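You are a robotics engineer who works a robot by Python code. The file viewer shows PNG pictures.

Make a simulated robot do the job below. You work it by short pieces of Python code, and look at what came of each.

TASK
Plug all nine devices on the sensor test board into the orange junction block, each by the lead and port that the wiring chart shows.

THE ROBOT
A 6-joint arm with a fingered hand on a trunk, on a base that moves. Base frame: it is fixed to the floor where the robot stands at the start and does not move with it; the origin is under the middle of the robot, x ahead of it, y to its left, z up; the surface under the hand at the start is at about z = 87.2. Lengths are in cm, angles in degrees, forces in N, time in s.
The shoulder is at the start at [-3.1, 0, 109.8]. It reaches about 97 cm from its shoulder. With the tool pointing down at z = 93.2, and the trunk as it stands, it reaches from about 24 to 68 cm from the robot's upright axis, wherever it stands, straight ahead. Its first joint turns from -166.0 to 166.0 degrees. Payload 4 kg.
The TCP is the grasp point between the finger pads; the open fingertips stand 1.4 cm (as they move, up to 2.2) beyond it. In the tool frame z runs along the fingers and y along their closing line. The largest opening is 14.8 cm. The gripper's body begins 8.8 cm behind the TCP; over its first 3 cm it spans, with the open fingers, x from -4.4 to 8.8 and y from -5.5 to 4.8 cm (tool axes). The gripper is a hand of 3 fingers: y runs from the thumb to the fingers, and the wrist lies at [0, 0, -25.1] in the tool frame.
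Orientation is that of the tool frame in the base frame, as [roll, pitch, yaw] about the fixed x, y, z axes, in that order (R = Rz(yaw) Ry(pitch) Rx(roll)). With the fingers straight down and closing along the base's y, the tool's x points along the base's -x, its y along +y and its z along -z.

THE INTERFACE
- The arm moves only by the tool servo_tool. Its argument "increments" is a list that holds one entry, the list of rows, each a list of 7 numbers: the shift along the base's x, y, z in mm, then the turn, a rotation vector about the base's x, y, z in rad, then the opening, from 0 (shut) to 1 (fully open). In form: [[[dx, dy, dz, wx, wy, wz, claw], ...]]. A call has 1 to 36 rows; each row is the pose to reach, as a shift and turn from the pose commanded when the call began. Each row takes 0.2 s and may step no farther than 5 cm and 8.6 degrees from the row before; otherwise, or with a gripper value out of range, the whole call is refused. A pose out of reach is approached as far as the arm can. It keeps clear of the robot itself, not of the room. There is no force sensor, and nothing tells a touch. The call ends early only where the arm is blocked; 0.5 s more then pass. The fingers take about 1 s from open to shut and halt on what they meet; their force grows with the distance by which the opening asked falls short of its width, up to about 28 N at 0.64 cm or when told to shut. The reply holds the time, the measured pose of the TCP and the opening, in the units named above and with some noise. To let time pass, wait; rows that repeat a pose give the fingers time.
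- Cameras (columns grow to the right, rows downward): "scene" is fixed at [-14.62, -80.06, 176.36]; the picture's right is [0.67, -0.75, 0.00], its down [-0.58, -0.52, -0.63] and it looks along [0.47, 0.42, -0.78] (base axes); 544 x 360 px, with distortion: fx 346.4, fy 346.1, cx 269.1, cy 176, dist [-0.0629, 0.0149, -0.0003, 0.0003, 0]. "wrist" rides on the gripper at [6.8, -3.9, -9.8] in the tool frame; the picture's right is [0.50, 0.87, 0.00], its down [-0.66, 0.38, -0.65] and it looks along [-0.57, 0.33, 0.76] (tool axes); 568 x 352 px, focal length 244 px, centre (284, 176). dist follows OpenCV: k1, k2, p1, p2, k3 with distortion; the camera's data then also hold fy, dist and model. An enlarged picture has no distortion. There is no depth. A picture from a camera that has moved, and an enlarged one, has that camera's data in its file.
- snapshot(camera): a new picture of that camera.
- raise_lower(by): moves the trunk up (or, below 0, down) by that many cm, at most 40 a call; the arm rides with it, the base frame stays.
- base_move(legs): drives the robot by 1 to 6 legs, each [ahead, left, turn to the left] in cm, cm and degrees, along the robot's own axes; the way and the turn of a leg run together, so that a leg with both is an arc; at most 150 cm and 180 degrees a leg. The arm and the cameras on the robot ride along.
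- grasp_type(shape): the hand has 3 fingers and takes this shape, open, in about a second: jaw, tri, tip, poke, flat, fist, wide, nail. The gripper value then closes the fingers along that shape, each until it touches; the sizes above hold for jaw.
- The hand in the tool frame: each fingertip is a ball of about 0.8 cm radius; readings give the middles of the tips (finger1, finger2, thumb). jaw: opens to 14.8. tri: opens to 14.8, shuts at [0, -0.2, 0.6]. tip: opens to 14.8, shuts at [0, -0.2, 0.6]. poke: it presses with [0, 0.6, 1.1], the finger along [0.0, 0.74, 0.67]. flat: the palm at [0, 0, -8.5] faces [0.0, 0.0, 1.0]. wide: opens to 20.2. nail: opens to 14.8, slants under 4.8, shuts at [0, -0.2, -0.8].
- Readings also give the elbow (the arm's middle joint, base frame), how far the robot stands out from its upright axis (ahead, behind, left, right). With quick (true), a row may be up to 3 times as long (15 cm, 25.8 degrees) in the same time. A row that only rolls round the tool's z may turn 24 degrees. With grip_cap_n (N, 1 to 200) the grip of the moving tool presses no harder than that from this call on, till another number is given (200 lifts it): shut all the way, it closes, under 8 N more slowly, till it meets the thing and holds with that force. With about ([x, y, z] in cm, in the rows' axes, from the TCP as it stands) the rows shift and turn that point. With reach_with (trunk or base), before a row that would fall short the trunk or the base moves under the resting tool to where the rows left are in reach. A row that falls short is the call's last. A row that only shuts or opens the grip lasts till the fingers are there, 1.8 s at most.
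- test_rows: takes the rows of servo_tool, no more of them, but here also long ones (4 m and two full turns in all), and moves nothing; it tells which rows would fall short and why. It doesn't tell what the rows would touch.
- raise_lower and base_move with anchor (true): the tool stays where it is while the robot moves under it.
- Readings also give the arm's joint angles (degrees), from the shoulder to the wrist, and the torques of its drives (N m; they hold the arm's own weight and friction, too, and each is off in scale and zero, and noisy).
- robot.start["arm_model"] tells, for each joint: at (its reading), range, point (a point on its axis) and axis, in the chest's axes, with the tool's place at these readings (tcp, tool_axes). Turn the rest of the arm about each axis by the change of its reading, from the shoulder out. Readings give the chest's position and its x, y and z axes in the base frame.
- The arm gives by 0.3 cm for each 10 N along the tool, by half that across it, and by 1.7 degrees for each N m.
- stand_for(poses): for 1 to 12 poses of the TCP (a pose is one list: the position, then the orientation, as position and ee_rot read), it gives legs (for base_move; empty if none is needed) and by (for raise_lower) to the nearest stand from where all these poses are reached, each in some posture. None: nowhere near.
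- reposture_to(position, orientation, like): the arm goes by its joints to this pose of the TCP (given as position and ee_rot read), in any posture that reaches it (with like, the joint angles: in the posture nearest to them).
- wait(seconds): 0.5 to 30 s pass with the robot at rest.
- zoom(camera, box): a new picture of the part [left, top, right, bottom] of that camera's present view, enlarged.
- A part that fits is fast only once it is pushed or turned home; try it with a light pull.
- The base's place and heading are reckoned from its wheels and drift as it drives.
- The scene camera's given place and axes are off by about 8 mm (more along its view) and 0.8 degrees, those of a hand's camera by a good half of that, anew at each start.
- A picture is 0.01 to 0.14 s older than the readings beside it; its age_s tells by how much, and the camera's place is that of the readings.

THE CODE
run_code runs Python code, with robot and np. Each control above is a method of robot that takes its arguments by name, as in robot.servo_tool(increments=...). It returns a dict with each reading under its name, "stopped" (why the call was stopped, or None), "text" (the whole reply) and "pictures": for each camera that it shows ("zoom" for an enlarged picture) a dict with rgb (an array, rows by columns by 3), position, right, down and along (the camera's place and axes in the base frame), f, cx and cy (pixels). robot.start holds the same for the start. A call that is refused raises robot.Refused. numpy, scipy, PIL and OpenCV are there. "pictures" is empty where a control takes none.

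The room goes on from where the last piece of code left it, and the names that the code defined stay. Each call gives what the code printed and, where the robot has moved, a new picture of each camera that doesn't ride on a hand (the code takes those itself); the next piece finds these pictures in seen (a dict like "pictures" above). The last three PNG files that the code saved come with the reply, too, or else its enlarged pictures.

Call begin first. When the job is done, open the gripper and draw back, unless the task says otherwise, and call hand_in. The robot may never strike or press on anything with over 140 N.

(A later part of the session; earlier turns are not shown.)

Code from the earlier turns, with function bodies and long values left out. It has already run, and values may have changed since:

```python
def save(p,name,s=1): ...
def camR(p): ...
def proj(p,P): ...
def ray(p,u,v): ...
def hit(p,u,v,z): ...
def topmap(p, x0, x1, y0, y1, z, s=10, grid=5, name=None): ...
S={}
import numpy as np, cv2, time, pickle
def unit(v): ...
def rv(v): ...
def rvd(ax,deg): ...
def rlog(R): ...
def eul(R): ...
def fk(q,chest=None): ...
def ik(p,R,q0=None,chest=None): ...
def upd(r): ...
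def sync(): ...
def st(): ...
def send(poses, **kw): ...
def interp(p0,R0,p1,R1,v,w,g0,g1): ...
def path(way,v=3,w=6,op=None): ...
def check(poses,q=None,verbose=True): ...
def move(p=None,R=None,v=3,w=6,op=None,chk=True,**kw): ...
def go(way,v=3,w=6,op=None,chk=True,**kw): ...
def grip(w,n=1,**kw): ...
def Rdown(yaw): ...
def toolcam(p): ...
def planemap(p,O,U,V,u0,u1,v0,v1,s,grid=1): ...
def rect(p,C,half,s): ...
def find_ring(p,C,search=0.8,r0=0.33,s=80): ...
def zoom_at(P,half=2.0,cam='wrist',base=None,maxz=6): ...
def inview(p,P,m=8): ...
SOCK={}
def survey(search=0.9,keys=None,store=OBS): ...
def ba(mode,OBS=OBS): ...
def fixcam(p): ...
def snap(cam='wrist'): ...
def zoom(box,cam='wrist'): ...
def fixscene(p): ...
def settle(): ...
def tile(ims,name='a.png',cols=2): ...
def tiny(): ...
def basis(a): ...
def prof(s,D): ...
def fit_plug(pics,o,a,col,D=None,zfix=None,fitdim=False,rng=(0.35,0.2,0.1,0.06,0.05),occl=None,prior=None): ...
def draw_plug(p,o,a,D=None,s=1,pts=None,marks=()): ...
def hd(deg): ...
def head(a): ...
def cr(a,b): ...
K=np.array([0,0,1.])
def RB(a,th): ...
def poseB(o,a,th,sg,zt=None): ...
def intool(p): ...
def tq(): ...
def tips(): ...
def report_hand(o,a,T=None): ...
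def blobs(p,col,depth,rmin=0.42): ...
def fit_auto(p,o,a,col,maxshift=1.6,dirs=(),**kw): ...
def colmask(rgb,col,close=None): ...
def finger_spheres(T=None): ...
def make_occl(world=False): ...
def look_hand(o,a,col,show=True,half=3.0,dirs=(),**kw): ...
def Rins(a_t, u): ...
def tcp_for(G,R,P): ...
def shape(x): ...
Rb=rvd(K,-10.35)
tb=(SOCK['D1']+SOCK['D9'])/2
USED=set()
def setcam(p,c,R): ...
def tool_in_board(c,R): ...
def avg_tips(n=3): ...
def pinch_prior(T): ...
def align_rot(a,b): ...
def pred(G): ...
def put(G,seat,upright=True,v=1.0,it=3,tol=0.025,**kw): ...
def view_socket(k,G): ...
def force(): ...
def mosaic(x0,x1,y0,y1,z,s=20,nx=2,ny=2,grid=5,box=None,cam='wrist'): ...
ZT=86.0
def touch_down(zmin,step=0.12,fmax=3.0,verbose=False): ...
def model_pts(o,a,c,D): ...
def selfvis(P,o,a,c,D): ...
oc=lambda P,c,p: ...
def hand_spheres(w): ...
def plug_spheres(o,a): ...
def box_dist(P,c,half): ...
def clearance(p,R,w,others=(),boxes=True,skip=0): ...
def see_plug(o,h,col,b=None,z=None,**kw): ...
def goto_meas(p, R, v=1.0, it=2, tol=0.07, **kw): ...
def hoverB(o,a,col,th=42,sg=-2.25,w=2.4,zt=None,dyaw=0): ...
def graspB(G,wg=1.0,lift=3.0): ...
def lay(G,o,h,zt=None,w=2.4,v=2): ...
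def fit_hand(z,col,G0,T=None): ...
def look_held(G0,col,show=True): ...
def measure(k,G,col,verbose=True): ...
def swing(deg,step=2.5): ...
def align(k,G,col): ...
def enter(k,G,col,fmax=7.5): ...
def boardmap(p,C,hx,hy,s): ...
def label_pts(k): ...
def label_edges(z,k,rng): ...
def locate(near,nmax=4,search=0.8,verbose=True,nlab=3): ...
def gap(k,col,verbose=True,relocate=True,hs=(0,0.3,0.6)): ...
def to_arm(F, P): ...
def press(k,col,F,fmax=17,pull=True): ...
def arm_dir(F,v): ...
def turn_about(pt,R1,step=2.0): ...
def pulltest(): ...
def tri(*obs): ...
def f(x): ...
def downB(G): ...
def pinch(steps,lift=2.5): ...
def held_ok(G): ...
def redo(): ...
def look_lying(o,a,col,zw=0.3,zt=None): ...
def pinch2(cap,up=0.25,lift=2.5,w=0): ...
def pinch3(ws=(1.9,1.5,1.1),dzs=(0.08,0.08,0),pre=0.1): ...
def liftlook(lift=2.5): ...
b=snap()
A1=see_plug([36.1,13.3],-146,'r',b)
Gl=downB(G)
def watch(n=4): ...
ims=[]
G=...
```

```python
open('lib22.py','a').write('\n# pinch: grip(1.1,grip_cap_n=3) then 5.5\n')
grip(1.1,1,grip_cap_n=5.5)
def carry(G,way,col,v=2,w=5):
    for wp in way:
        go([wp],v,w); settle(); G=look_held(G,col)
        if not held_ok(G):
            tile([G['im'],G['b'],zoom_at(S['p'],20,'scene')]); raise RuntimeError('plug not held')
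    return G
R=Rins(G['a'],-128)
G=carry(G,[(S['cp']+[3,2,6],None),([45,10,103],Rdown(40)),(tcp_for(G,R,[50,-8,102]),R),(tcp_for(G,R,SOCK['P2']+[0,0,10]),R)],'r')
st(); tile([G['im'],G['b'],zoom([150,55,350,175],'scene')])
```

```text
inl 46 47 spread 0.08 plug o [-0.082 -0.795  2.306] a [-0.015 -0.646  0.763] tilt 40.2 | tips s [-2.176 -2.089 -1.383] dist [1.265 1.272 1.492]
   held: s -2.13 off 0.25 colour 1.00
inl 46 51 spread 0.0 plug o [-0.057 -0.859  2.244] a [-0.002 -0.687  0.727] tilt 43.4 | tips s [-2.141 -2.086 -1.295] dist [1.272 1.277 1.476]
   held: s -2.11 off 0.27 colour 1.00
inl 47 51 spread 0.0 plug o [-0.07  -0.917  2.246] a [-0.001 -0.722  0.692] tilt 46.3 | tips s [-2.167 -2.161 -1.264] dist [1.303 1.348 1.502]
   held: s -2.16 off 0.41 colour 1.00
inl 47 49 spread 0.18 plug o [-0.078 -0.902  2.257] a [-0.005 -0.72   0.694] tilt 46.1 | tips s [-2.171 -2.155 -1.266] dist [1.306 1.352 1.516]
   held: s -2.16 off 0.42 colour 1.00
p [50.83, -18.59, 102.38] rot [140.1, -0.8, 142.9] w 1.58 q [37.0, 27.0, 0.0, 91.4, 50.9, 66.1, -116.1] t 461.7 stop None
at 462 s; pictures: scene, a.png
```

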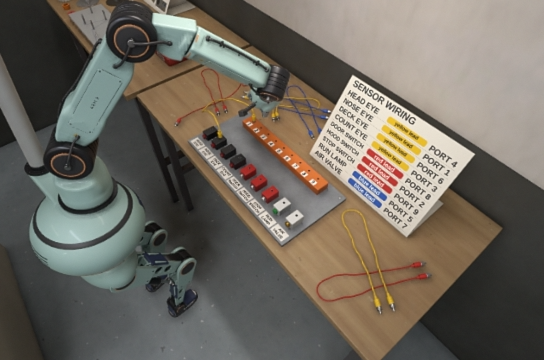

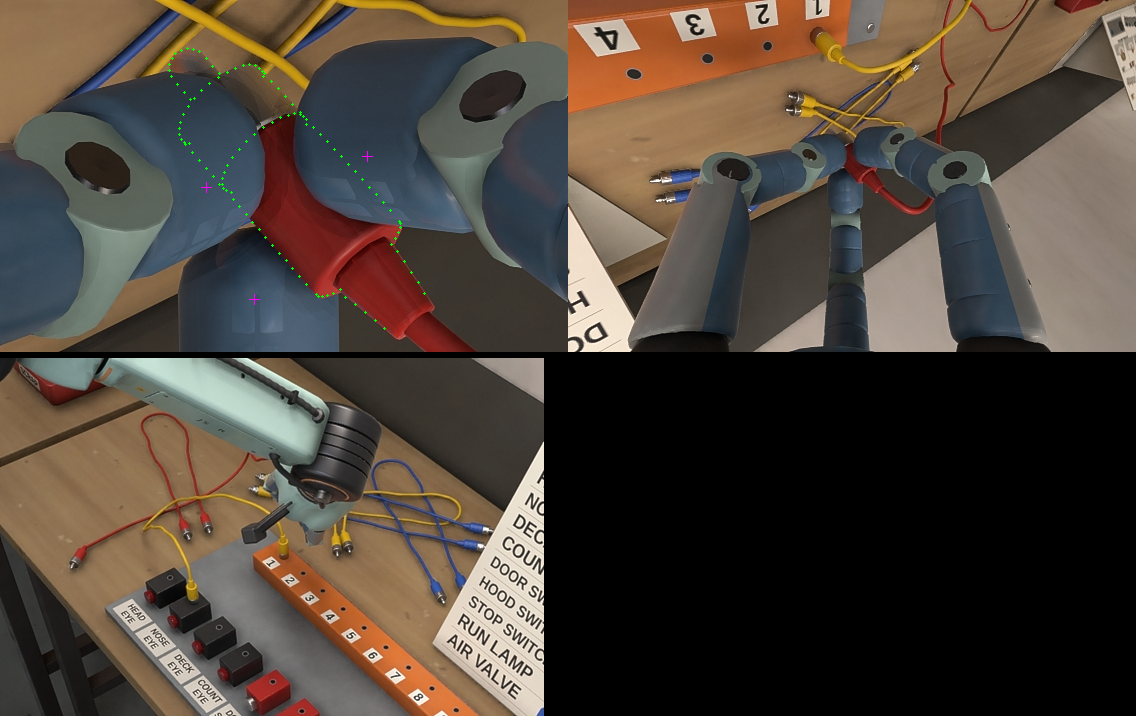

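```python
def plugged(): return [(SOCK[k]-S['boff'],-K) for k in sorted(USED)]
for u in(-110,-128,-150,-170,170):
    R=Rins(G['a'],u); p=tcp_for(G,R,SOCK['P2']+[0,0,0.4]); print(u,clearance(p,R,1.1,plugged()))
R=Rins(G['a'],-128); move(tcp_for(G,R,SOCK['P2']+[0,0,3]),R,v=1.5)
G=measure('P2',G,'r'); G=align('P2',G,'r'); held_ok(G)
tile([view_socket('P2',G),G['b']])
```

```text
-110 {'pl0': 10.45, 'pl1': 2.87, 'board': 3.45, 'blk': 0.5}
-128 {'pl0': 9.64, 'pl1': 2.48, 'board': 3.45, 'blk': 0.5}
-150 {'pl0': 4.9, 'pl1': 2.03, 'board': 3.45, 'blk': 0.5}
-170 {'pl0': 1.53, 'pl1': 1.55, 'board': 3.45, 'blk': 0.5}
170 {'pl0': 2.65, 'pl1': 1.01, 'board': 3.45, 'blk': 0.5}
rings ['P2', 'P3', 'P4'] labels ['P2', 'P3', 'P1'] 80 rot [-0.01 -0.05  0.  ] shift [-0.01 -0.14  0.08] res 0.2
inl 47 50 spread 0.0 plug o [-0.059 -0.898  2.26 ] a [ 0.004 -0.723  0.691] tilt 46.3 | tips s [-2.157 -2.163 -1.257] dist [1.31  1.357 1.525]
  seat [ 0.03  -0.104  2.926] tip [ 0.022 -0.108  2.176] axis [-0.011 -0.005 -1.   ]
rings ['P2', 'P3', 'P4'] labels ['P2', 'P3', 'P1'] 75 rot [ 0.01 -0.07 -0.01] shift [-0.1  -0.14  0.07] res 0.2
inl 48 50 spread 0.01 plug o [-0.077 -0.898  2.265] a [-0.005 -0.72   0.693] tilt 46.1 | tips s [-2.172 -2.158 -1.268] dist [1.309 1.356 1.525]
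  seat [0.088 0.004 1.928] tip [0.097 0.006 1.178] axis [ 0.011  0.003 -1.   ]
rings ['P2', 'P4'] labels ['P2', 'P3', 'P1'] 70 rot [ 0.04 -0.07  0.01] shift [-0.08 -0.13  0.13] res 0.2
inl 48 50 spread 0.01 plug o [-0.077 -0.901  2.267] a [-0.005 -0.721  0.693] tilt 46.1 | tips s [-2.175 -2.161 -1.27 ] dist [1.309 1.356 1.525]
  seat [0.07  0.009 1.419] tip [0.078 0.011 0.669] axis [ 0.01   0.003 -1.   ]
   held: s -2.17 off 0.43 colour 1.00
at 467 s; pictures: scene, a.png
```

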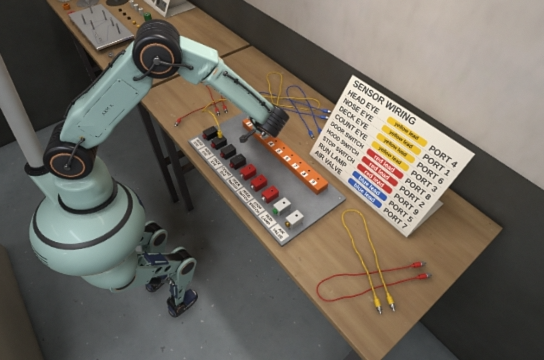

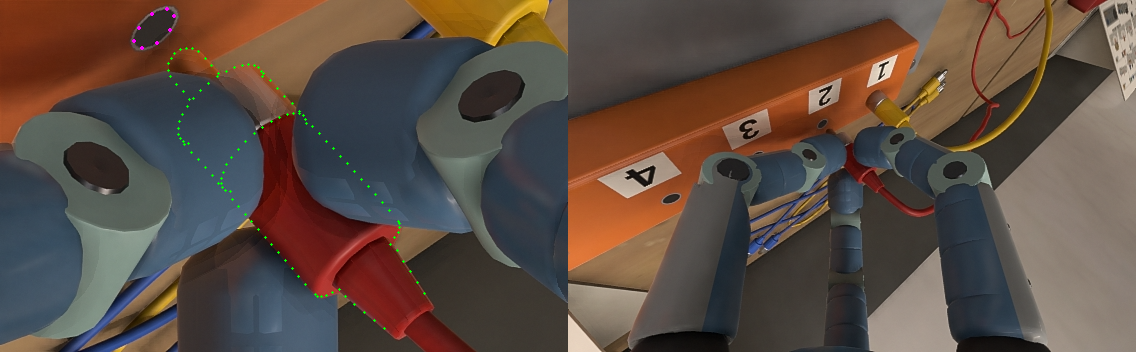

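```python
lib23=r'''
def enter(k,G,col,fmax=5.8):
    Q=G['tR']@G['mR'].T
    def tipe(): s,ax=pred(G); return s+0.75*ax,s
    for i in range(5):
        t,s=tipe()
        if np.linalg.norm(t[:2])<0.08 and s[2]<1.35: break
        move(S['cp']+Q.T@np.array([-0.55*t[0],-0.55*t[1],0.6*(1.22-s[2])]),None)
    t,s=tipe(); print('start',np.round(t[:2],2),round(s[2],2)); S['tq0']=tq()
    move(S['cp']+Q.T@np.array([-0.3*t[0],-0.3*t[1],-(s[2]-0.72)]),None,v=0.2); fm=0
    for i in range(9):
        t,s=tipe(); f=force(); print('  ',np.round(t[:2],2),round(s[2],2),np.round(f,1))
        if s[2]>0.82 and f[2]>4.2:
            print('blocked on the surface'); move(S['cp']+[0,0,1.0],None); return False
        if f[2]>fmax or s[2]<0.38: break
        move(S['cp']+Q.T@np.array([-0.25*t[0],-0.25*t[1],-0.14]),None)
    return True
'''
open('lib23.py','w').write(lib23); exec(lib23)
ok=enter('P2',G,'r'); F=gap('P2','r',hs=(0.3,0.5,0.7)); print(tips().ravel()); tile([F['im'],F['z']])
```

```text
start [-0.05  0.02] 1.18
   [-0.05 -0.01] 0.8 [0.4 0.2 0.5]
   [0.02 0.06] 0.77 [0.7 0.5 0.8]
   [-0.03 -0.05] 0.75 [0.7 0.6 1.7]
   [-0.01 -0.06] 0.54 [0.5 0.5 2.7]
   [-0.06 -0.08] 0.49 [0.5 0.6 4.3]
   [ 0.02 -0.07] 0.35 [-0.1  0.   4.3]
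rings [] labels ['P2', 'P3', 'P1'] 55 rot [0.01 0.04 0.02] shift [-0.1  -0.13  0.04] res 0.1
gap P2 [-0.02 -0.    0.65] axis [ 0.02  0.   -1.  ] inl 36 38 [(0.27, 21), (0.65, 35), (0.65, 36), (0.62, 35)]
[ 1.22  0.5   0.52 -1.32  0.5   0.45  0.03 -1.04  0.29]
at 471 s; pictures: scene, a.png
```

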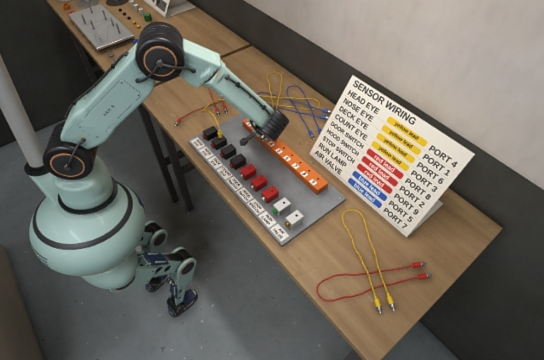

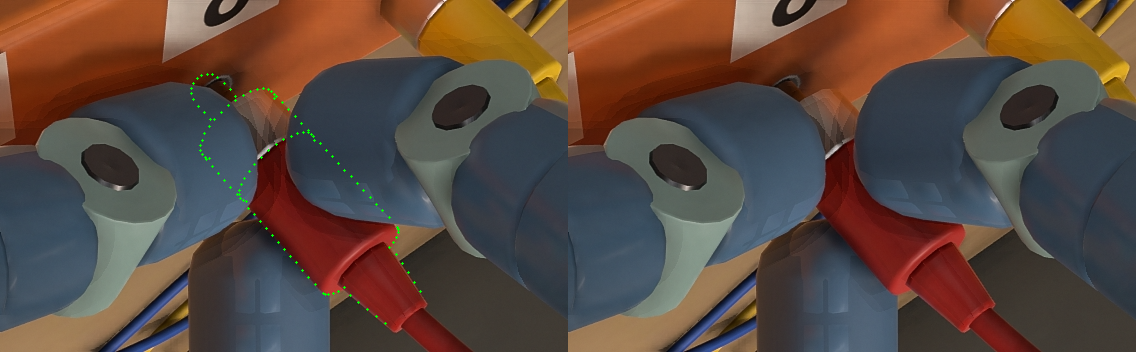

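```python
lib24=r'''
def plugged(skip=None): return [(SOCK[k],-K) for k in sorted(USED) if k!=skip]
def tripod_pose(F,yaw):
    a=F['a']; R=align_rot(-K,a)@Rdown(yaw); return F['o']-2.6*a,R   # board frame
def clear_b(p,R,w,others):
    b=S['boff']; S['boff']=np.zeros(3); c=clearance(p,R,w,others); S['boff']=b; return min(c.values())
def release(k,col,w=2.7):
    move(S['cp']+[0,0,0.2],None); grip(w,2,grip_cap_n=200); settle()
    return gap(k,col,hs=(0.3,0.65))
def line_up(k,col,F,yaw=None,span=30):
    y0=head(F['tR'][:,1]) if yaw is None else yaw; oth=plugged(k); best=None
    for d in sorted(range(-span,span+1,10),key=abs):
        p,R=tripod_pose(F,y0+d); c=min(clear_b(p,R,3.0,oth),clear_b(SOCK[k]+[0,0,2.5],Rdown(y0+d),3.0,oth),0.5)
        if best is None or c>best[0]+0.05: best=(c,y0+d,p,R)
    c,y,p,R=best; print('yaw',round(y),'clear',c); Q=F['mR']@F['tR'].T
    goto_meas(to_arm(F,p),Q@R,v=0.5,it=1,w=4,op=3.1); settle()
    F=gap(k,col,hs=(0.3,0.65)); print('   in tool',np.round(F['ot']-2*F['at'],2),np.round(F['at'],2)); return F
def grab(k,col,F):
    if F['at'][2]<0.993:
        R=align_rot(S['cR'][:,2],S['cR']@F['at'])@S['cR']
    else: R=S['cR']
    goto_meas(S['p']+S['R']@(F['ot']-2.6*F['at']),R,v=0.5,it=2,tol=0.1)
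    grip(1.7,1); grip(0,2,grip_cap_n=16); T=tips(); print('grab',S['r']['grip_width'],T.ravel())
    if F['a'][2]>-0.998: turn_about(np.array([0,0,3.35]),align_rot(S['cR'][:,2],-K)@S['cR'])
    settle(); c,Rc=locate(k,verbose=False); tp,tR=tool_in_board(c,Rc)
    e=(tp+tR@tips().mean(0)-SOCK[k]); F=gap(k,col,relocate=False,hs=(0.3,0.65)); F['ctr']=e; print('   centre',np.round(e,2)); return F
def push(k,col,F,fmax=19):
    e=0.5*F['ctr']+0.5*(F['o']-2.2*F['a']-SOCK[k]); e[2]=0
    if np.linalg.norm(e)>0.06: move(S['cp']-arm_dir(F,e)*0.9,None)
    pr=F['mp']-arm_dir(F,e); S['tq0']=tq(); p0=S['p'].copy(); log=[]; f=np.zeros(3)
    for i in range(14):
        d=(pr-S['p'])*[0.3,0.3,0]-[0,0,0.2]
        move(S['cp']+d,None); f=force(); log.append((round(float(p0[2]-S['p'][2]),2),round(float(f[2]),1)))
        if f[2]>fmax or p0[2]-S['p'][2]>F['gap']+0.9: break
    print('push',log,np.round(f,1),np.round(S['p']-pr,2)); return gap(k,col,hs=(0,0.3,0.6))
def finish(k,col):
    ok=pulltest(); grip(3.4,2,grip_cap_n=200); settle(); F=gap(k,col,hs=(0,0.3))
    F['done']=ok and F['gap']<0.12 and F['a'][2]<-0.993 and F['nin']>40
    if F['done']: USED.add(k)
    print('DONE' if F['done'] else 'NOT DONE',k); return F
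'''
open('lib24.py','w').write(lib24); exec(lib24)
F=release('P2','r'); i0=F['im']; tile([i0,S['locb']])
```

```text
rings [] labels ['P2', 'P1', 'P4'] 72 rot [-0.03  0.08  0.01] shift [-0.15 -0.15  0.05] res 0.1
gap P2 [0.01 0.08 0.63] axis [-0.01 -0.09 -1.  ] inl 74 81 [(0.28, 43), (0.63, 73), (0.63, 74), (0.63, 71)]
at 474 s; pictures: scene, a.png
```

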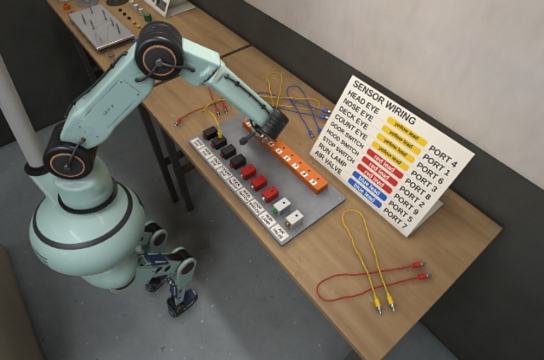

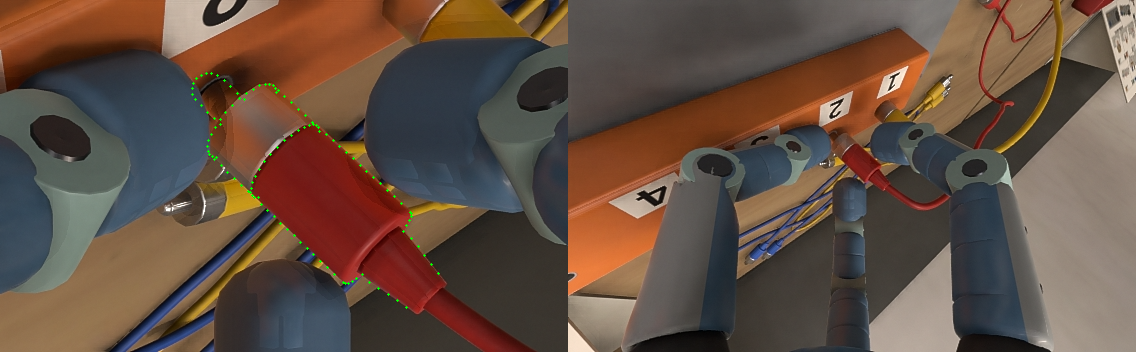

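```python
F=line_up('P2','r',F); i0=F['im']; assert F['nin']>45
F=grab('P2','r',F); i1=F['im']
F=push('P2','r',F); i2=F['im']
tile([i0,i1,i2,S['locb']])
```

```text
yaw 52 clear 0.5
rings ['P4', 'P5'] labels ['P2', 'P3', 'P1'] 76 rot [-0.07  0.14  0.06] shift [-0.03 -0.02  0.08] res 0.2
gap P2 [0.05 0.06 0.46] axis [-0.07 -0.09 -0.99] inl 72 87 [(0.46, 72), (0.46, 70), (0.46, 72), (0.46, 70)]
   in tool [-0.12 -0.04  0.66] [ 0.05 -0.04  1.  ]
grab 1.72 [ 1.16  0.71  0.27 -1.05  0.53  0.19 -0.02 -1.21  0.37]
gap P2 [ 0.04 -0.01  0.51] axis [-0.06  0.01 -1.  ] inl 33 37 [(0.51, 33), (0.51, 32), (0.52, 33), (0.51, 32)]
   centre [0.15 0.01 2.67]
push [(0.01, 2.0), (0.17, 4.8), (0.36, 6.8), (0.47, 10.1), (0.72, 8.7), (0.91, 8.8), (0.96, 11.3), (1.01, 16.1), (1.06, 17.8), (0.88, 21.2)] [ 2.   2.  21.2] [ 0.07  0.07 -0.73]
rings ['P3', 'P4'] labels ['P2', 'P3', 'P1'] 81 rot [-0.08  0.1   0.09] shift [-0.02 -0.09  0.  ] res 0.3
gap P2 [-0.01  0.    0.05] axis [ 0.04 -0.   -1.  ] inl 28 29 [(0.05, 28), (0.05, 25), (0.08, 17), (0.04, 27), (-0.05, 19)]
at 487 s; pictures: scene, a.png
```

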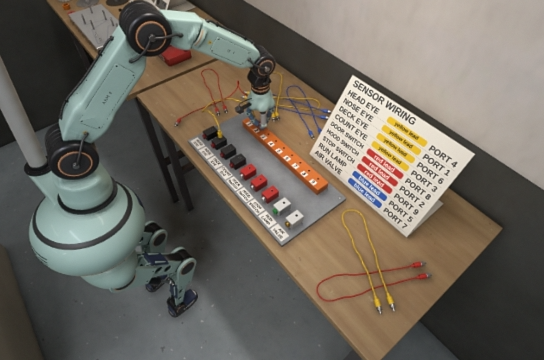

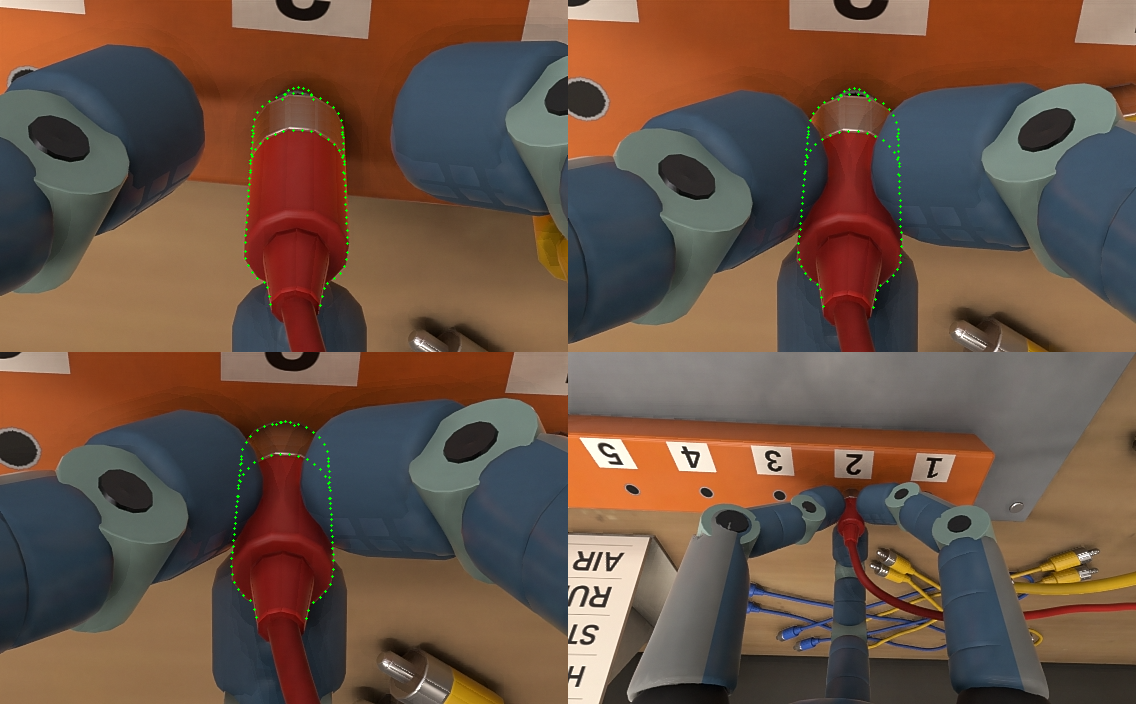

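```python
F=finish('P2','r')
move(S['cp']+[0,0,13],None,v=1.5,op=4.5); i1=zoom([150,55,350,175],'scene')
move([38,6,116],Rdown(60),op=14.8); settle()
mosaic(28,76,-24,32,86.6,s=18,nx=3,ny=2).save('b.png')
tile([F['im'],i1,zoom([150,55,350,175],'scene')])
```

```text
pull True [(0.01, 17.8), (0.05, 11.8), (-0.08, 7.4), (-0.04, 3.4), (0.05, 0.9), (0.05, 1.6), (0.08, -0.1), (0.1, -2.4), (0.03, -3.8)]
  back [1.5 0.9 5.7] 0.15
rings ['P4', 'P5'] labels ['P2', 'P3', 'P1'] 67 rot [-0.08  0.11  0.09] shift [-0.06  0.03  0.07] res 0.2
gap P2 [ 0.    0.   -0.04] axis [ 0.02  0.01 -1.  ] inl 66 70 [(-0.04, 66), (-0.04, 64), (-0.02, 64), (-0.05, 63)]
DONE P2
at 498 s; pictures: scene, b.png, a.png
```

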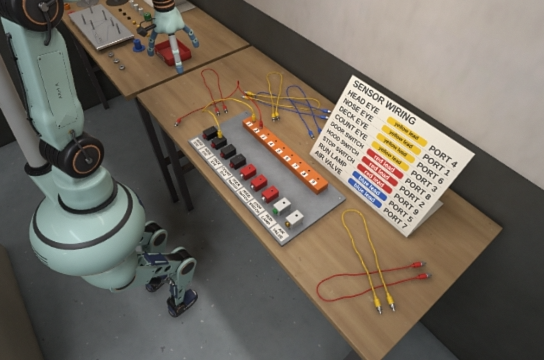

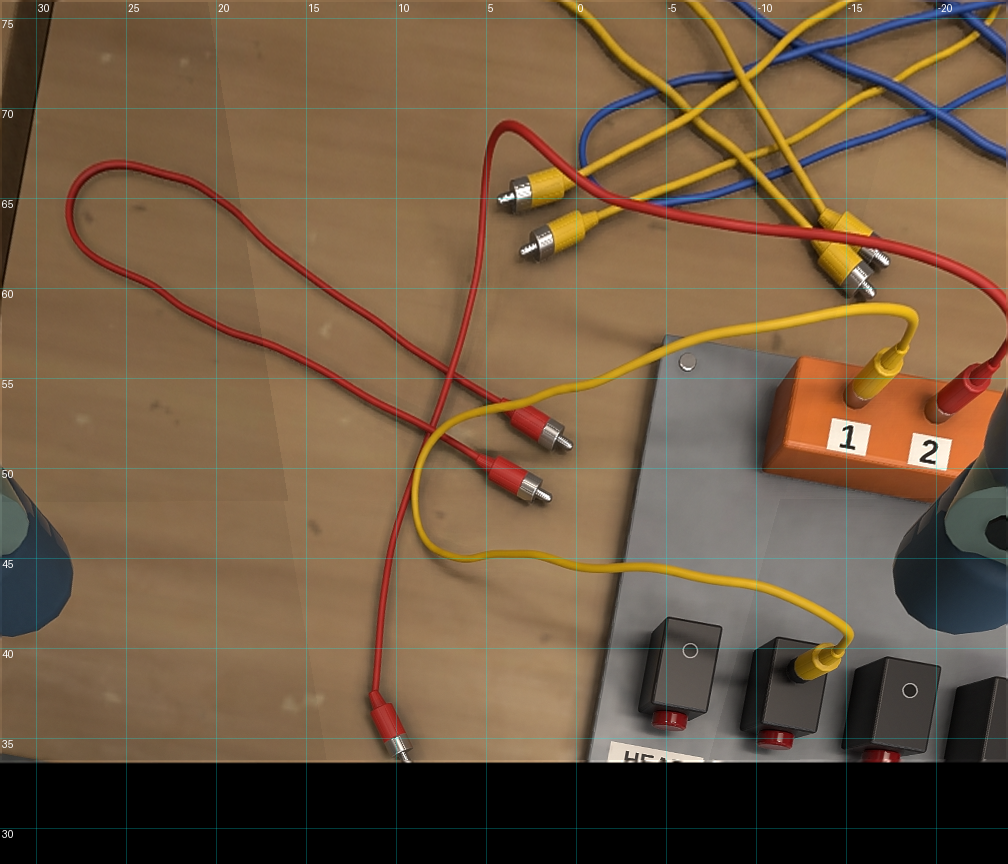

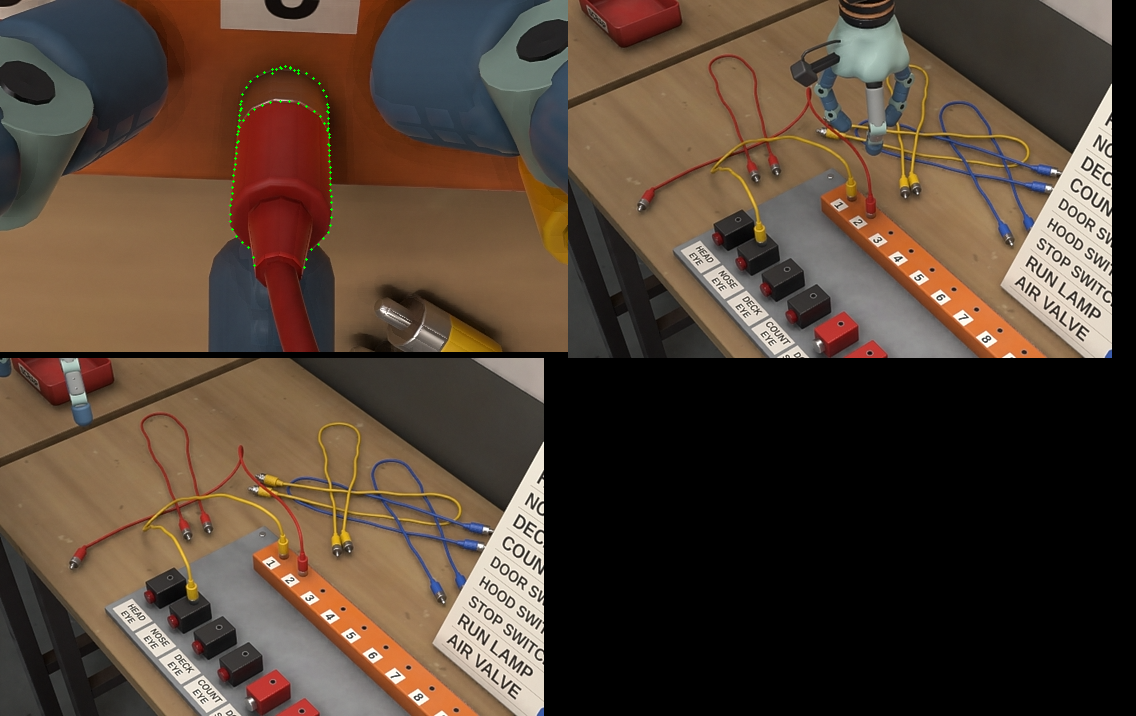

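```python
move([32,-22,116],Rdown(55))
r=upd(robot.base_move(legs=[[13,0,0]])); sync(); print(r['text'])
lib25=r'''
def relocalise(near):
    # coarse search first, then fold the found correction into S['boff'], S['brot']
    settle()
    for sr in(1.9,0.7):
        b=snap(); c,R=locate(near,search=sr,nmax=5); Rr=camR(b); Q=R.T@Rr
        S['brot']=rvd(K,np.degrees(rlog(Q)[2])); S['boff']=c-tb-S['brot']@(np.array(b['position'])-tb)
    print('boff',np.round(S['boff'],2),'yaw',round(float(np.degrees(rlog(S['brot'])[2])),2))
def b2a(P): return S['brot'].T@(np.array(P,float)-tb-S['boff'])+tb
def plugged_a(): return [(b2a(SOCK[k]),-K) for k in sorted(USED)]
'''
open('lib25.py','w').write(lib25); exec(lib25)
move([42,-28,110],None); relocalise('P5'); tile([S['locb']])
```

```text
clock: 501.8
position: [45.71, -22.08, 115.85]
ee_rot: [-180.0, -0.2, 145.2]
grip_width: 14.73
shape: jaw
fingertips: [[7.17, 4.13, 0.58], [-7.09, 4.13, 0.51], [-0.07, -8.21, 0.66]]
joint angles: [36.3, -1.9, 0.0, 100.5, 5.4, 74.5, -92.7]
joint torques: [0.63, -10.18, -0.19, -7.71, -0.12, -0.03, 0.05]
elbow: [18.49, -1.73, 146.37]
trunk travel left (down, up): [-25.0, 6.7]
robot x, y, heading: [13.59, 0.16, 0.0]
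stands out: [41.3, 29.2, 35.5, 30.0]
chest position: [7.52, 0.01, 110.43]
chest axes: [[0.988, -0.0011, -0.1546], [0.0011, 1.0, 0.0], [0.1546, -0.0002, 0.988]]
rings ['P5', 'P6', 'P4'] labels ['P5', 'P6', 'P4'] 84 rot [0.01 0.11 0.02] shift [-0.23  0.02 -0.12] res 0.2
rings ['P5', 'P6', 'P4', 'D1'] labels ['P5', 'P6', 'P4'] 84 rot [0.   0.02 0.03] shift [0.05 0.01 0.02] res 0.3
boff [-0.18  0.02 -0.09] yaw -0.04
at 504 s; pictures: scene, a.png
```

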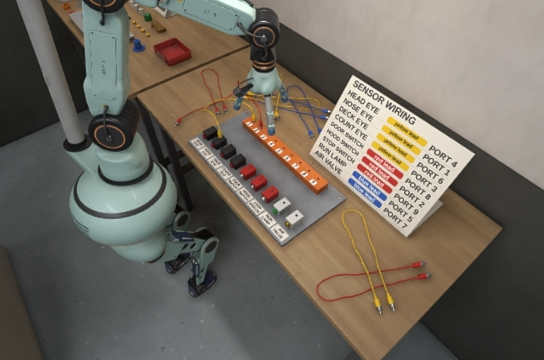

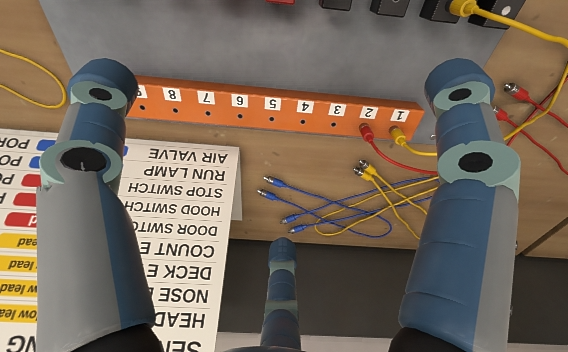

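```python
w=snap(); s_=snap('scene'); zs=zoom([310,65,480,245],'scene')
TL=None
for z in np.arange(100,125,0.25):
    P=hit(zs,185,24,z); 
    if TL is None or np.linalg.norm(P[:2]-[65.5,-36.5])<TL[0]: TL=(np.linalg.norm(P[:2]-[65.5,-36.5]),P)
print('ridge',TL, hit(zs,101,179,86),hit(zs,292,341,86),hit(zs,364,275,86),hit(zs,429,177,TL[1][2]))
go([([52,-20,110],Rdown(20)),([62,-16,104],Rdown(-40))],w=8); settle(); st()
b=snap(); Ya=see_plug([60.0,-16.1],-130,'y',b); Yb=see_plug([61.8,-16.9],-127,'y',b)
tile([Ya['im'],Yb['im'],b])
```

```text
ridge (np.float64(4.143126457419736), array([ 67.304, -40.23 , 115.5  ])) [ 56.596 -35.73   86.   ] [ 49.478 -77.498  86.   ] [ 68.258 -80.475  86.   ] [ 60.456 -80.092 115.5  ]
p [61.91, -16.03, 104.13] rot [-179.9, 0.2, 50.1] w 14.73 q [18.3, 20.1, 0.0, 87.5, 2.9, 64.2, 20.5] t 507.1 stop None
plug [ 61.32 -15.91  86.68] head -141.9 inl 30 46
plug [ 62.12 -16.74  86.68] head -127.1 inl 90 110
at 507 s; pictures: scene, a.png
```

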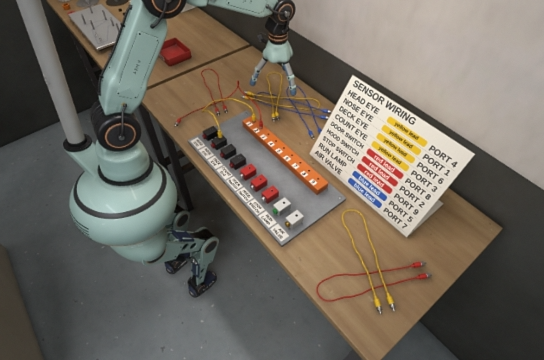

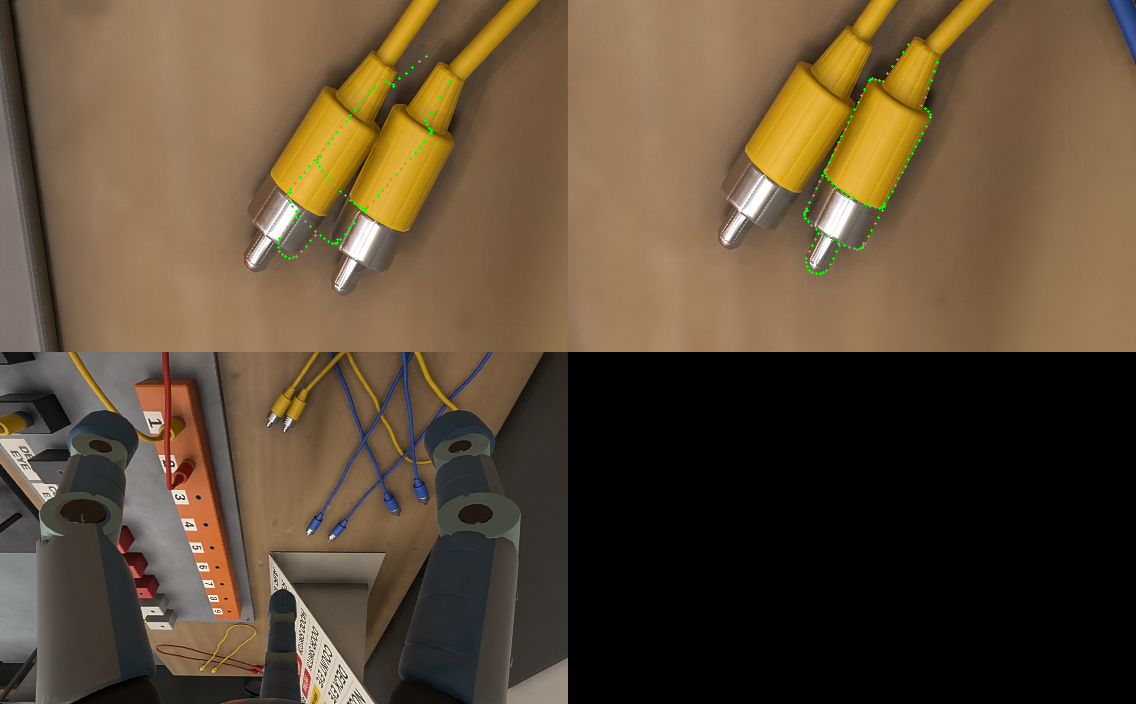

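```python
lib26=r'''
CH0=np.array([55.7,-36.1,86.]); CHU=-Rb[:,1]; CHV=unit(Rb[:,0]*np.sin(np.radians(21))+K*np.cos(np.radians(21))); CHN=np.cross(CHU,CHV)
def chart_clear(p,R,w):
    H=hand_spheres(w); P=p+H[:,:3]@R.T+S['boff']-CH0
    u=P@CHU; v=P@CHV; n=P@CHN; d1=np.sqrt(np.maximum(np.maximum(-u,u-43.5),0)**2+np.maximum(np.maximum(-v,v-32.5),0)**2+n**2)
    x=P@Rb[:,0]; d2=np.sqrt(np.maximum(np.maximum(-u,u-43.5),0)**2+np.maximum(np.maximum(6-x,x-19.5),0)**2+np.maximum(P[:,2]-20,0)**2)
    return round(float((np.minimum(d1,d2)-H[:,3]).min()),2)
def slide(o,a,col,moves,side=1,zt=None,w=0.45,sg=-1.45,f=3.0):
    # straddle a lying plug with the fingertips (fingers on the side `side`: +1 = left of its heading) and slide it
    zt=ZT if zt is None else zt; yaw=head(a)+90*side; R=Rdown(yaw)
    def tg(o,a): P=o+sg*a+0.27*hd(yaw); P[2]=zt+2.4; return P
    move(tg(o,a)+[0,0,6],R,op=3.0,w=8,grip_cap_n=200); move(tg(o,a)+[0,0,1.6],R,v=1.5); settle()
    G=look_lying(o,a,col,zt=zt); P=tg(G['wo'],G['wa'])
    grip(w,2); goto_meas(P+[0,0,0.6],R,v=0.6); print('tips',tips().ravel(),'touch',touch_down(P[2]-0.8,step=0.12,fmax=f),S['p']-P)
    for d,dy in moves:
        move(S['cp']+[d[0],d[1],0],rvd(K,dy)@S['cR'],v=0.6,w=3); print(np.round(force(),1))
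    move(S['cp']+[0,0,2.5],None,v=1); return G
'''
open('lib26.py','w').write(lib26); exec(lib26)
G=slide(Yb['o'],Yb['a'],'y',[(6.5*hd(-45),12)],side=1)
move(S['cp']+[0,2,9],None,op=10); settle(); b=snap(); tile([G['im'],b])
```

```text
lying [ 62.22 -16.62  86.74] head -127.2 az -0.01 inl 86 100
tips [ 0.86  0.52  0.57 -0.92  0.46  0.56  0.   -1.01  0.59] touch True [ 0.118 -0.005  0.43 ]
[ 0.6  0.  -4.5]
at 522 s; pictures: scene, a.png
```

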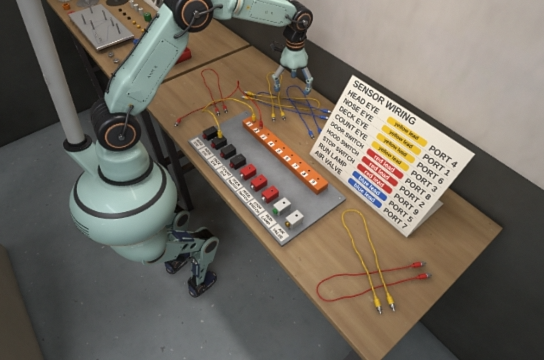

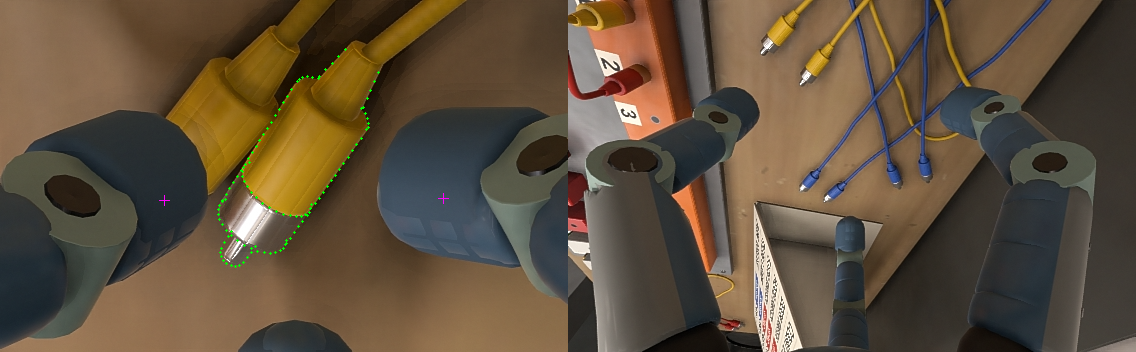

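```python
lib27=r'''
def grabA(o,a,col,side=1,zt=None,w=2.7,sg=-1.38,cap=5,lift=1.0):
    zt=ZT if zt is None else zt; yaw=head(a)+90*side; R=Rdown(yaw); S['pk']=dict(col=col,zt=zt)
    def tg(o,a): P=o+sg*a+0.5*hd(head(a)+90*side); P[2]=o[2]-0.68+1.5; return P,Rdown(head(a)+90*side)
    P,R=tg(o,a); move(P+[0,0,6],R,op=w,w=8,grip_cap_n=200); move(P+[0,0,2.2],R,v=1.5); settle()
    G=look_lying(o,a,col,zt=zt); P,R=tg(G['wo'],G['wa'])
    goto_meas(P+[0,0,1.5],R,v=0.6); goto_meas(P+[0,0,0.6],R,v=0.5,it=1); ok=touch_down(P[2]-0.6,step=0.12,fmax=3); print('touch',ok,np.round(S['p']-P,2))
    if S['p'][2]-P[2]>0.55: tile([G['im'],snap()]); raise RuntimeError('resting high')
    move(S['cp']+[0,0,0.2],None); grip(0.8,2,grip_cap_n=cap); print('grabA',S['r']['grip_width'],tips().ravel()); S['zA']=S['cp'][2]-zt; S['sideA']=side
    move(S['cp']+[0,0,lift],None,v=0.5); settle()
    at=np.array([-side,0,0.]); G2=look_hand(np.array([0,-0.4,0.75])-sg*at,at,col,half=2.6); G2['im0']=G['im']; return G2
def dropA(G,o,h,zt=None,v=1.5,up=0.0,via=()):
    zt=ZT if zt is None else zt; R=Rdown(h+90*S['sideA']); P=np.array([o[0],o[1],0])-R@G['o']; P[2]=zt+S['zA']
    go(list(via)+[(P+[0,0,1.0+up],R)],v=v,w=5); move(P+[0,0,0.1],R,v=0.5); grip(2.8,2,grip_cap_n=200); move(P+[0,0,2.5],R,v=1); settle()
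    return np.array([o[0],o[1],zt+0.68])
'''
open('lib27.py','w').write(lib27); exec(lib27)
P=hit(b,806-568,77,86.68); Q=hit(b,826-568,52,86.68); print(P,head(P-Q))
Yb=see_plug(P,head(P-Q),'y',b); P=hit(b,768-568,47,86.68); Q=hit(b,789-568,19,86.68); Ya=see_plug(P,head(P-Q),'y',b)
G=grabA(Yb['o'],Yb['a'],'y',side=1); tile([G['im0'],G['im']])
```

```text
[ 63.731 -18.38   86.68 ] -128.503114918067
plug [ 63.75 -18.5   86.68] head -126.8 inl 95 112
plug [ 60.57 -16.12  86.67] head -134.5 inl 98 115
lying [ 63.63 -18.35  86.71] head -127.1 az -0.01 inl 78 83
touch True [-0.13  0.01  0.08]
grabA 1.86 [ 1.24  0.79  0.37 -1.44  0.91  0.44  0.02 -1.6   0.58]
inl 63 69 plug o [-1.124 -0.392  0.956] a [-0.995  0.099 -0.013] tilt 90.7 | tips s [-2.258  0.45  -1.253] dist [1.502 1.364 1.157]
at 533 s; pictures: scene, a.png
```

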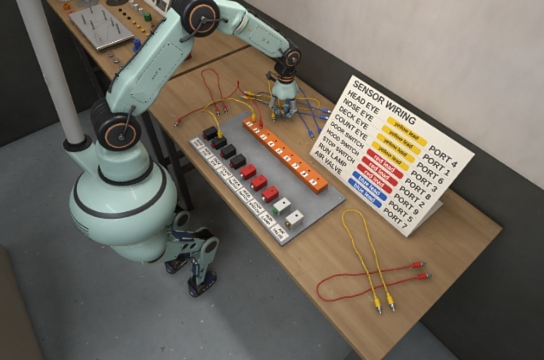

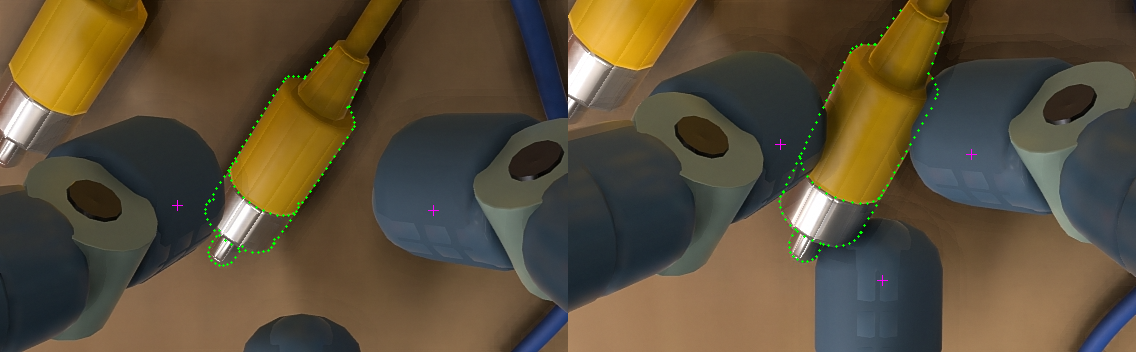

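```python
ob=dropA(G,[62.3,-25],-122); Gb=look_lying(ob,hd(-122),'y')
move(S['cp']+[0,0,6],None)
p,R=poseB(Ya['o'],Ya['a'],39,-2.15); print(clearance(p,R,2.4,[(Gb['wo'],Gb['wa'])]+plugged_a()),chart_clear(p,R,2.4))
go([([64,-17,98],Rdown(10)),(p+[1,0,7],R)],w=7)
G=hoverB(Ya['o'],Ya['a'],'y',th=39,sg=-2.15); st(); tile([Gb['im'],G['im'],G['b'],zoom([200,55,350,155],'scene')])
```

```text
lying [ 61.85 -24.22  86.66] head -124.7 az -0.0 inl 79 86
{'pl0': 4.64, 'pl1': 21.05, 'pl2': 7.59, 'pl3': 8.41, 'board': 2.96, 'blk': 6.29} 20.1
lying [ 60.38 -16.22  86.69] head -134.8 az -0.0 inl 42 47
p [61.99, -14.58, 90.36] rot [-129.0, 0.0, 135.6] w 2.41 q [0.6, 54.2, 0.0, 63.1, -34.1, 93.8, -35.8] t 546.7 stop None
at 547 s; pictures: scene, a.png
```

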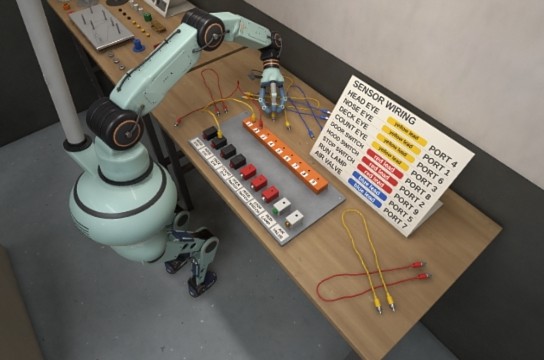

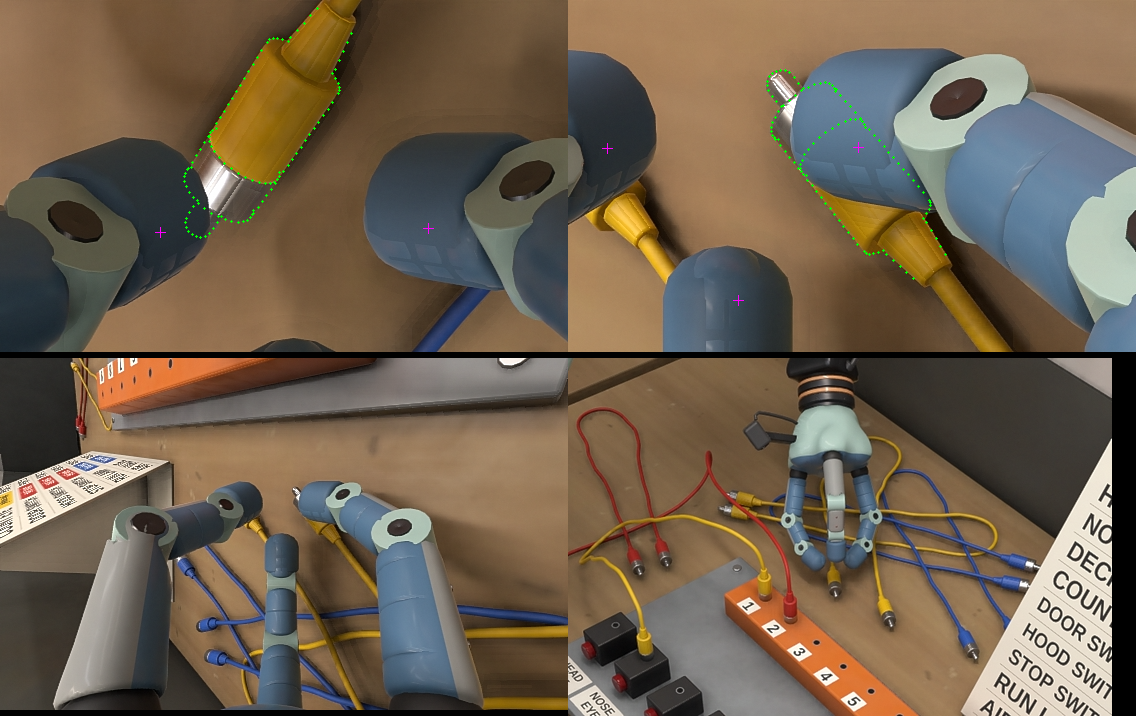

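```python
lib28=r'''
def liftlook(lift=2.5):
    k=S['pk']; move(S['cp']+[0,0,lift],None,v=0.6); settle(); print('   up',S['r']['grip_width'],tips().ravel())
    S['usepinch']=True; T=tips(); m=(T[0]+T[1])/2; b=intool(snap()); z=intool(zoom_at(m+[0,-.5,.7],2.3,base=b)); oc=make_occl(); res=[]
    for t in(k['th']-6,k['th']+1,k['th']+8):
        t=np.radians(t); a=np.array([0,-np.sin(t),np.cos(t)]); n=np.array([0,np.cos(t),np.sin(t)])
        for s in(1.8,2.15,2.5):
            for of in(0.1,0.45): res.append(fit_plug([z],m+s*a+of*n,a,k['col'],occl=oc,prior=pinch_prior(T),rng=(0.3,0.15,0.08,0.05)))
    G=max(res,key=lambda r:r['nin']); G=look_held(G,k['col']); G['ok']=held_ok(G); return G
def pickB(G,cap=5.5):
    Gl=downB(G)
    if Gl['dz']>0.3: tile([Gl['im'],snap()]); raise RuntimeError('resting high')
    move(S['cp']+[0,0,0.12],None); grip(1.1,2,grip_cap_n=3); print('pinch',S['r']['grip_width'],tips().ravel())
    move(S['cp']+[0,0,0.6],None,v=0.3); grip(1.1,1,grip_cap_n=cap)
    G=liftlook(1.5); G['im0']=Gl['im']
    if not G['ok']: tile([Gl['im'],G['im'],G['b']]); raise RuntimeError('pinch failed')
    return G
def carry(G,way,col,v=2,w=5):
    for wp in way:
        go([wp],v,w); settle(); G=look_held(G,col,show=False)
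        print('  tilt',round(float(np.degrees(np.arccos(G['a'][2])))),G['nin'],G['nall'],end='')
        if not held_ok(G):
            tile([G['im'],G['b'],zoom_at(S['p'],20,'scene')]); S['Glast']=G; raise RuntimeError('plug not held')
    return G
def approach(k,G,col,u):
    R=Rins(G['a'],u); move(tcp_for(G,R,b2a(SOCK[k])+[0,0,3]),R,v=1.5)
    G=measure(k,G,col); G=align(k,G,col); held_ok(G); return G
def ulist(k,G,us):
    for u in us:
        R=Rins(G['a'],u); p=tcp_for(G,R,b2a(SOCK[k])+[0,0,0.5]); c=clearance(p,R,1.1,plugged_a()); q,e=ik(p,R,[30,20,0,110,50,50,-120])
        print(u,'plugs',min([v for n,v in c.items() if n[:2]=='pl']),'chart',chart_clear(p,R,1.1),'q',np.round(q),round(e,1))
'''
open('lib28.py','w').write(lib28); exec(lib28)
G=pickB(G); i0=G['im']; ulist('P3',G,[-110,-125,-140,-155])
R=Rins(G['a'],-130)
G=carry(G,[(S['cp']+[-2,-3,8],None),(tcp_for(G,R,[55,-23,98.5]),R),(tcp_for(G,R,b2a(SOCK['P3'])+[0,0,8]),R)],'y')
tile([i0,G['im'],G['b'],zoom([200,55,350,155],'scene')])
```

```text
lying [ 60.43 -16.17  86.75] head -134.4 az -0.01 inl 77 90
touch True rel [-0.02  0.14 -0.08] dz -0.05 [0.5 0.  3.3]
pinch 1.52 [ 1.41  0.67  0.5  -1.15  0.48  0.54  0.04 -1.16  0.42]
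   up 1.42 [ 1.31  0.53  0.48 -1.17  0.34  0.52  0.01 -1.09  0.39]
inl 53 58 spread 0.11 plug o [ 0.123 -0.797  2.401] a [ 0.023 -0.62   0.785] tilt 38.3 | tips s [-2.302 -2.21  -1.399] dist [1.249 1.273 1.478]
   held: s -2.26 off 0.21 colour 1.00
-110 plugs 2.69 chart 10.42 q [  48.   32.    0.  104.   45.   67. -147.] 0.0
-125 plugs 2.41 chart 11.86 q [  50.   28.    0.  113.   54.   59. -144.] 0.0
-140 plugs 2.14 chart 11.91 q [  51.   23.    0.  121.   65.   51. -142.] 0.0
-155 plugs 1.8 chart 12.31 q [  50.   19.    0.  129.   79.   44. -142.] 0.0
  tilt 39 53 59   held: s -2.25 off 0.21 colour 1.00
  tilt 46 51 59   held: s -2.25 off 0.28 colour 1.00
  tilt 46 52 60   held: s -2.25 off 0.28 colour 1.00
at 570 s; pictures: scene, a.png
```

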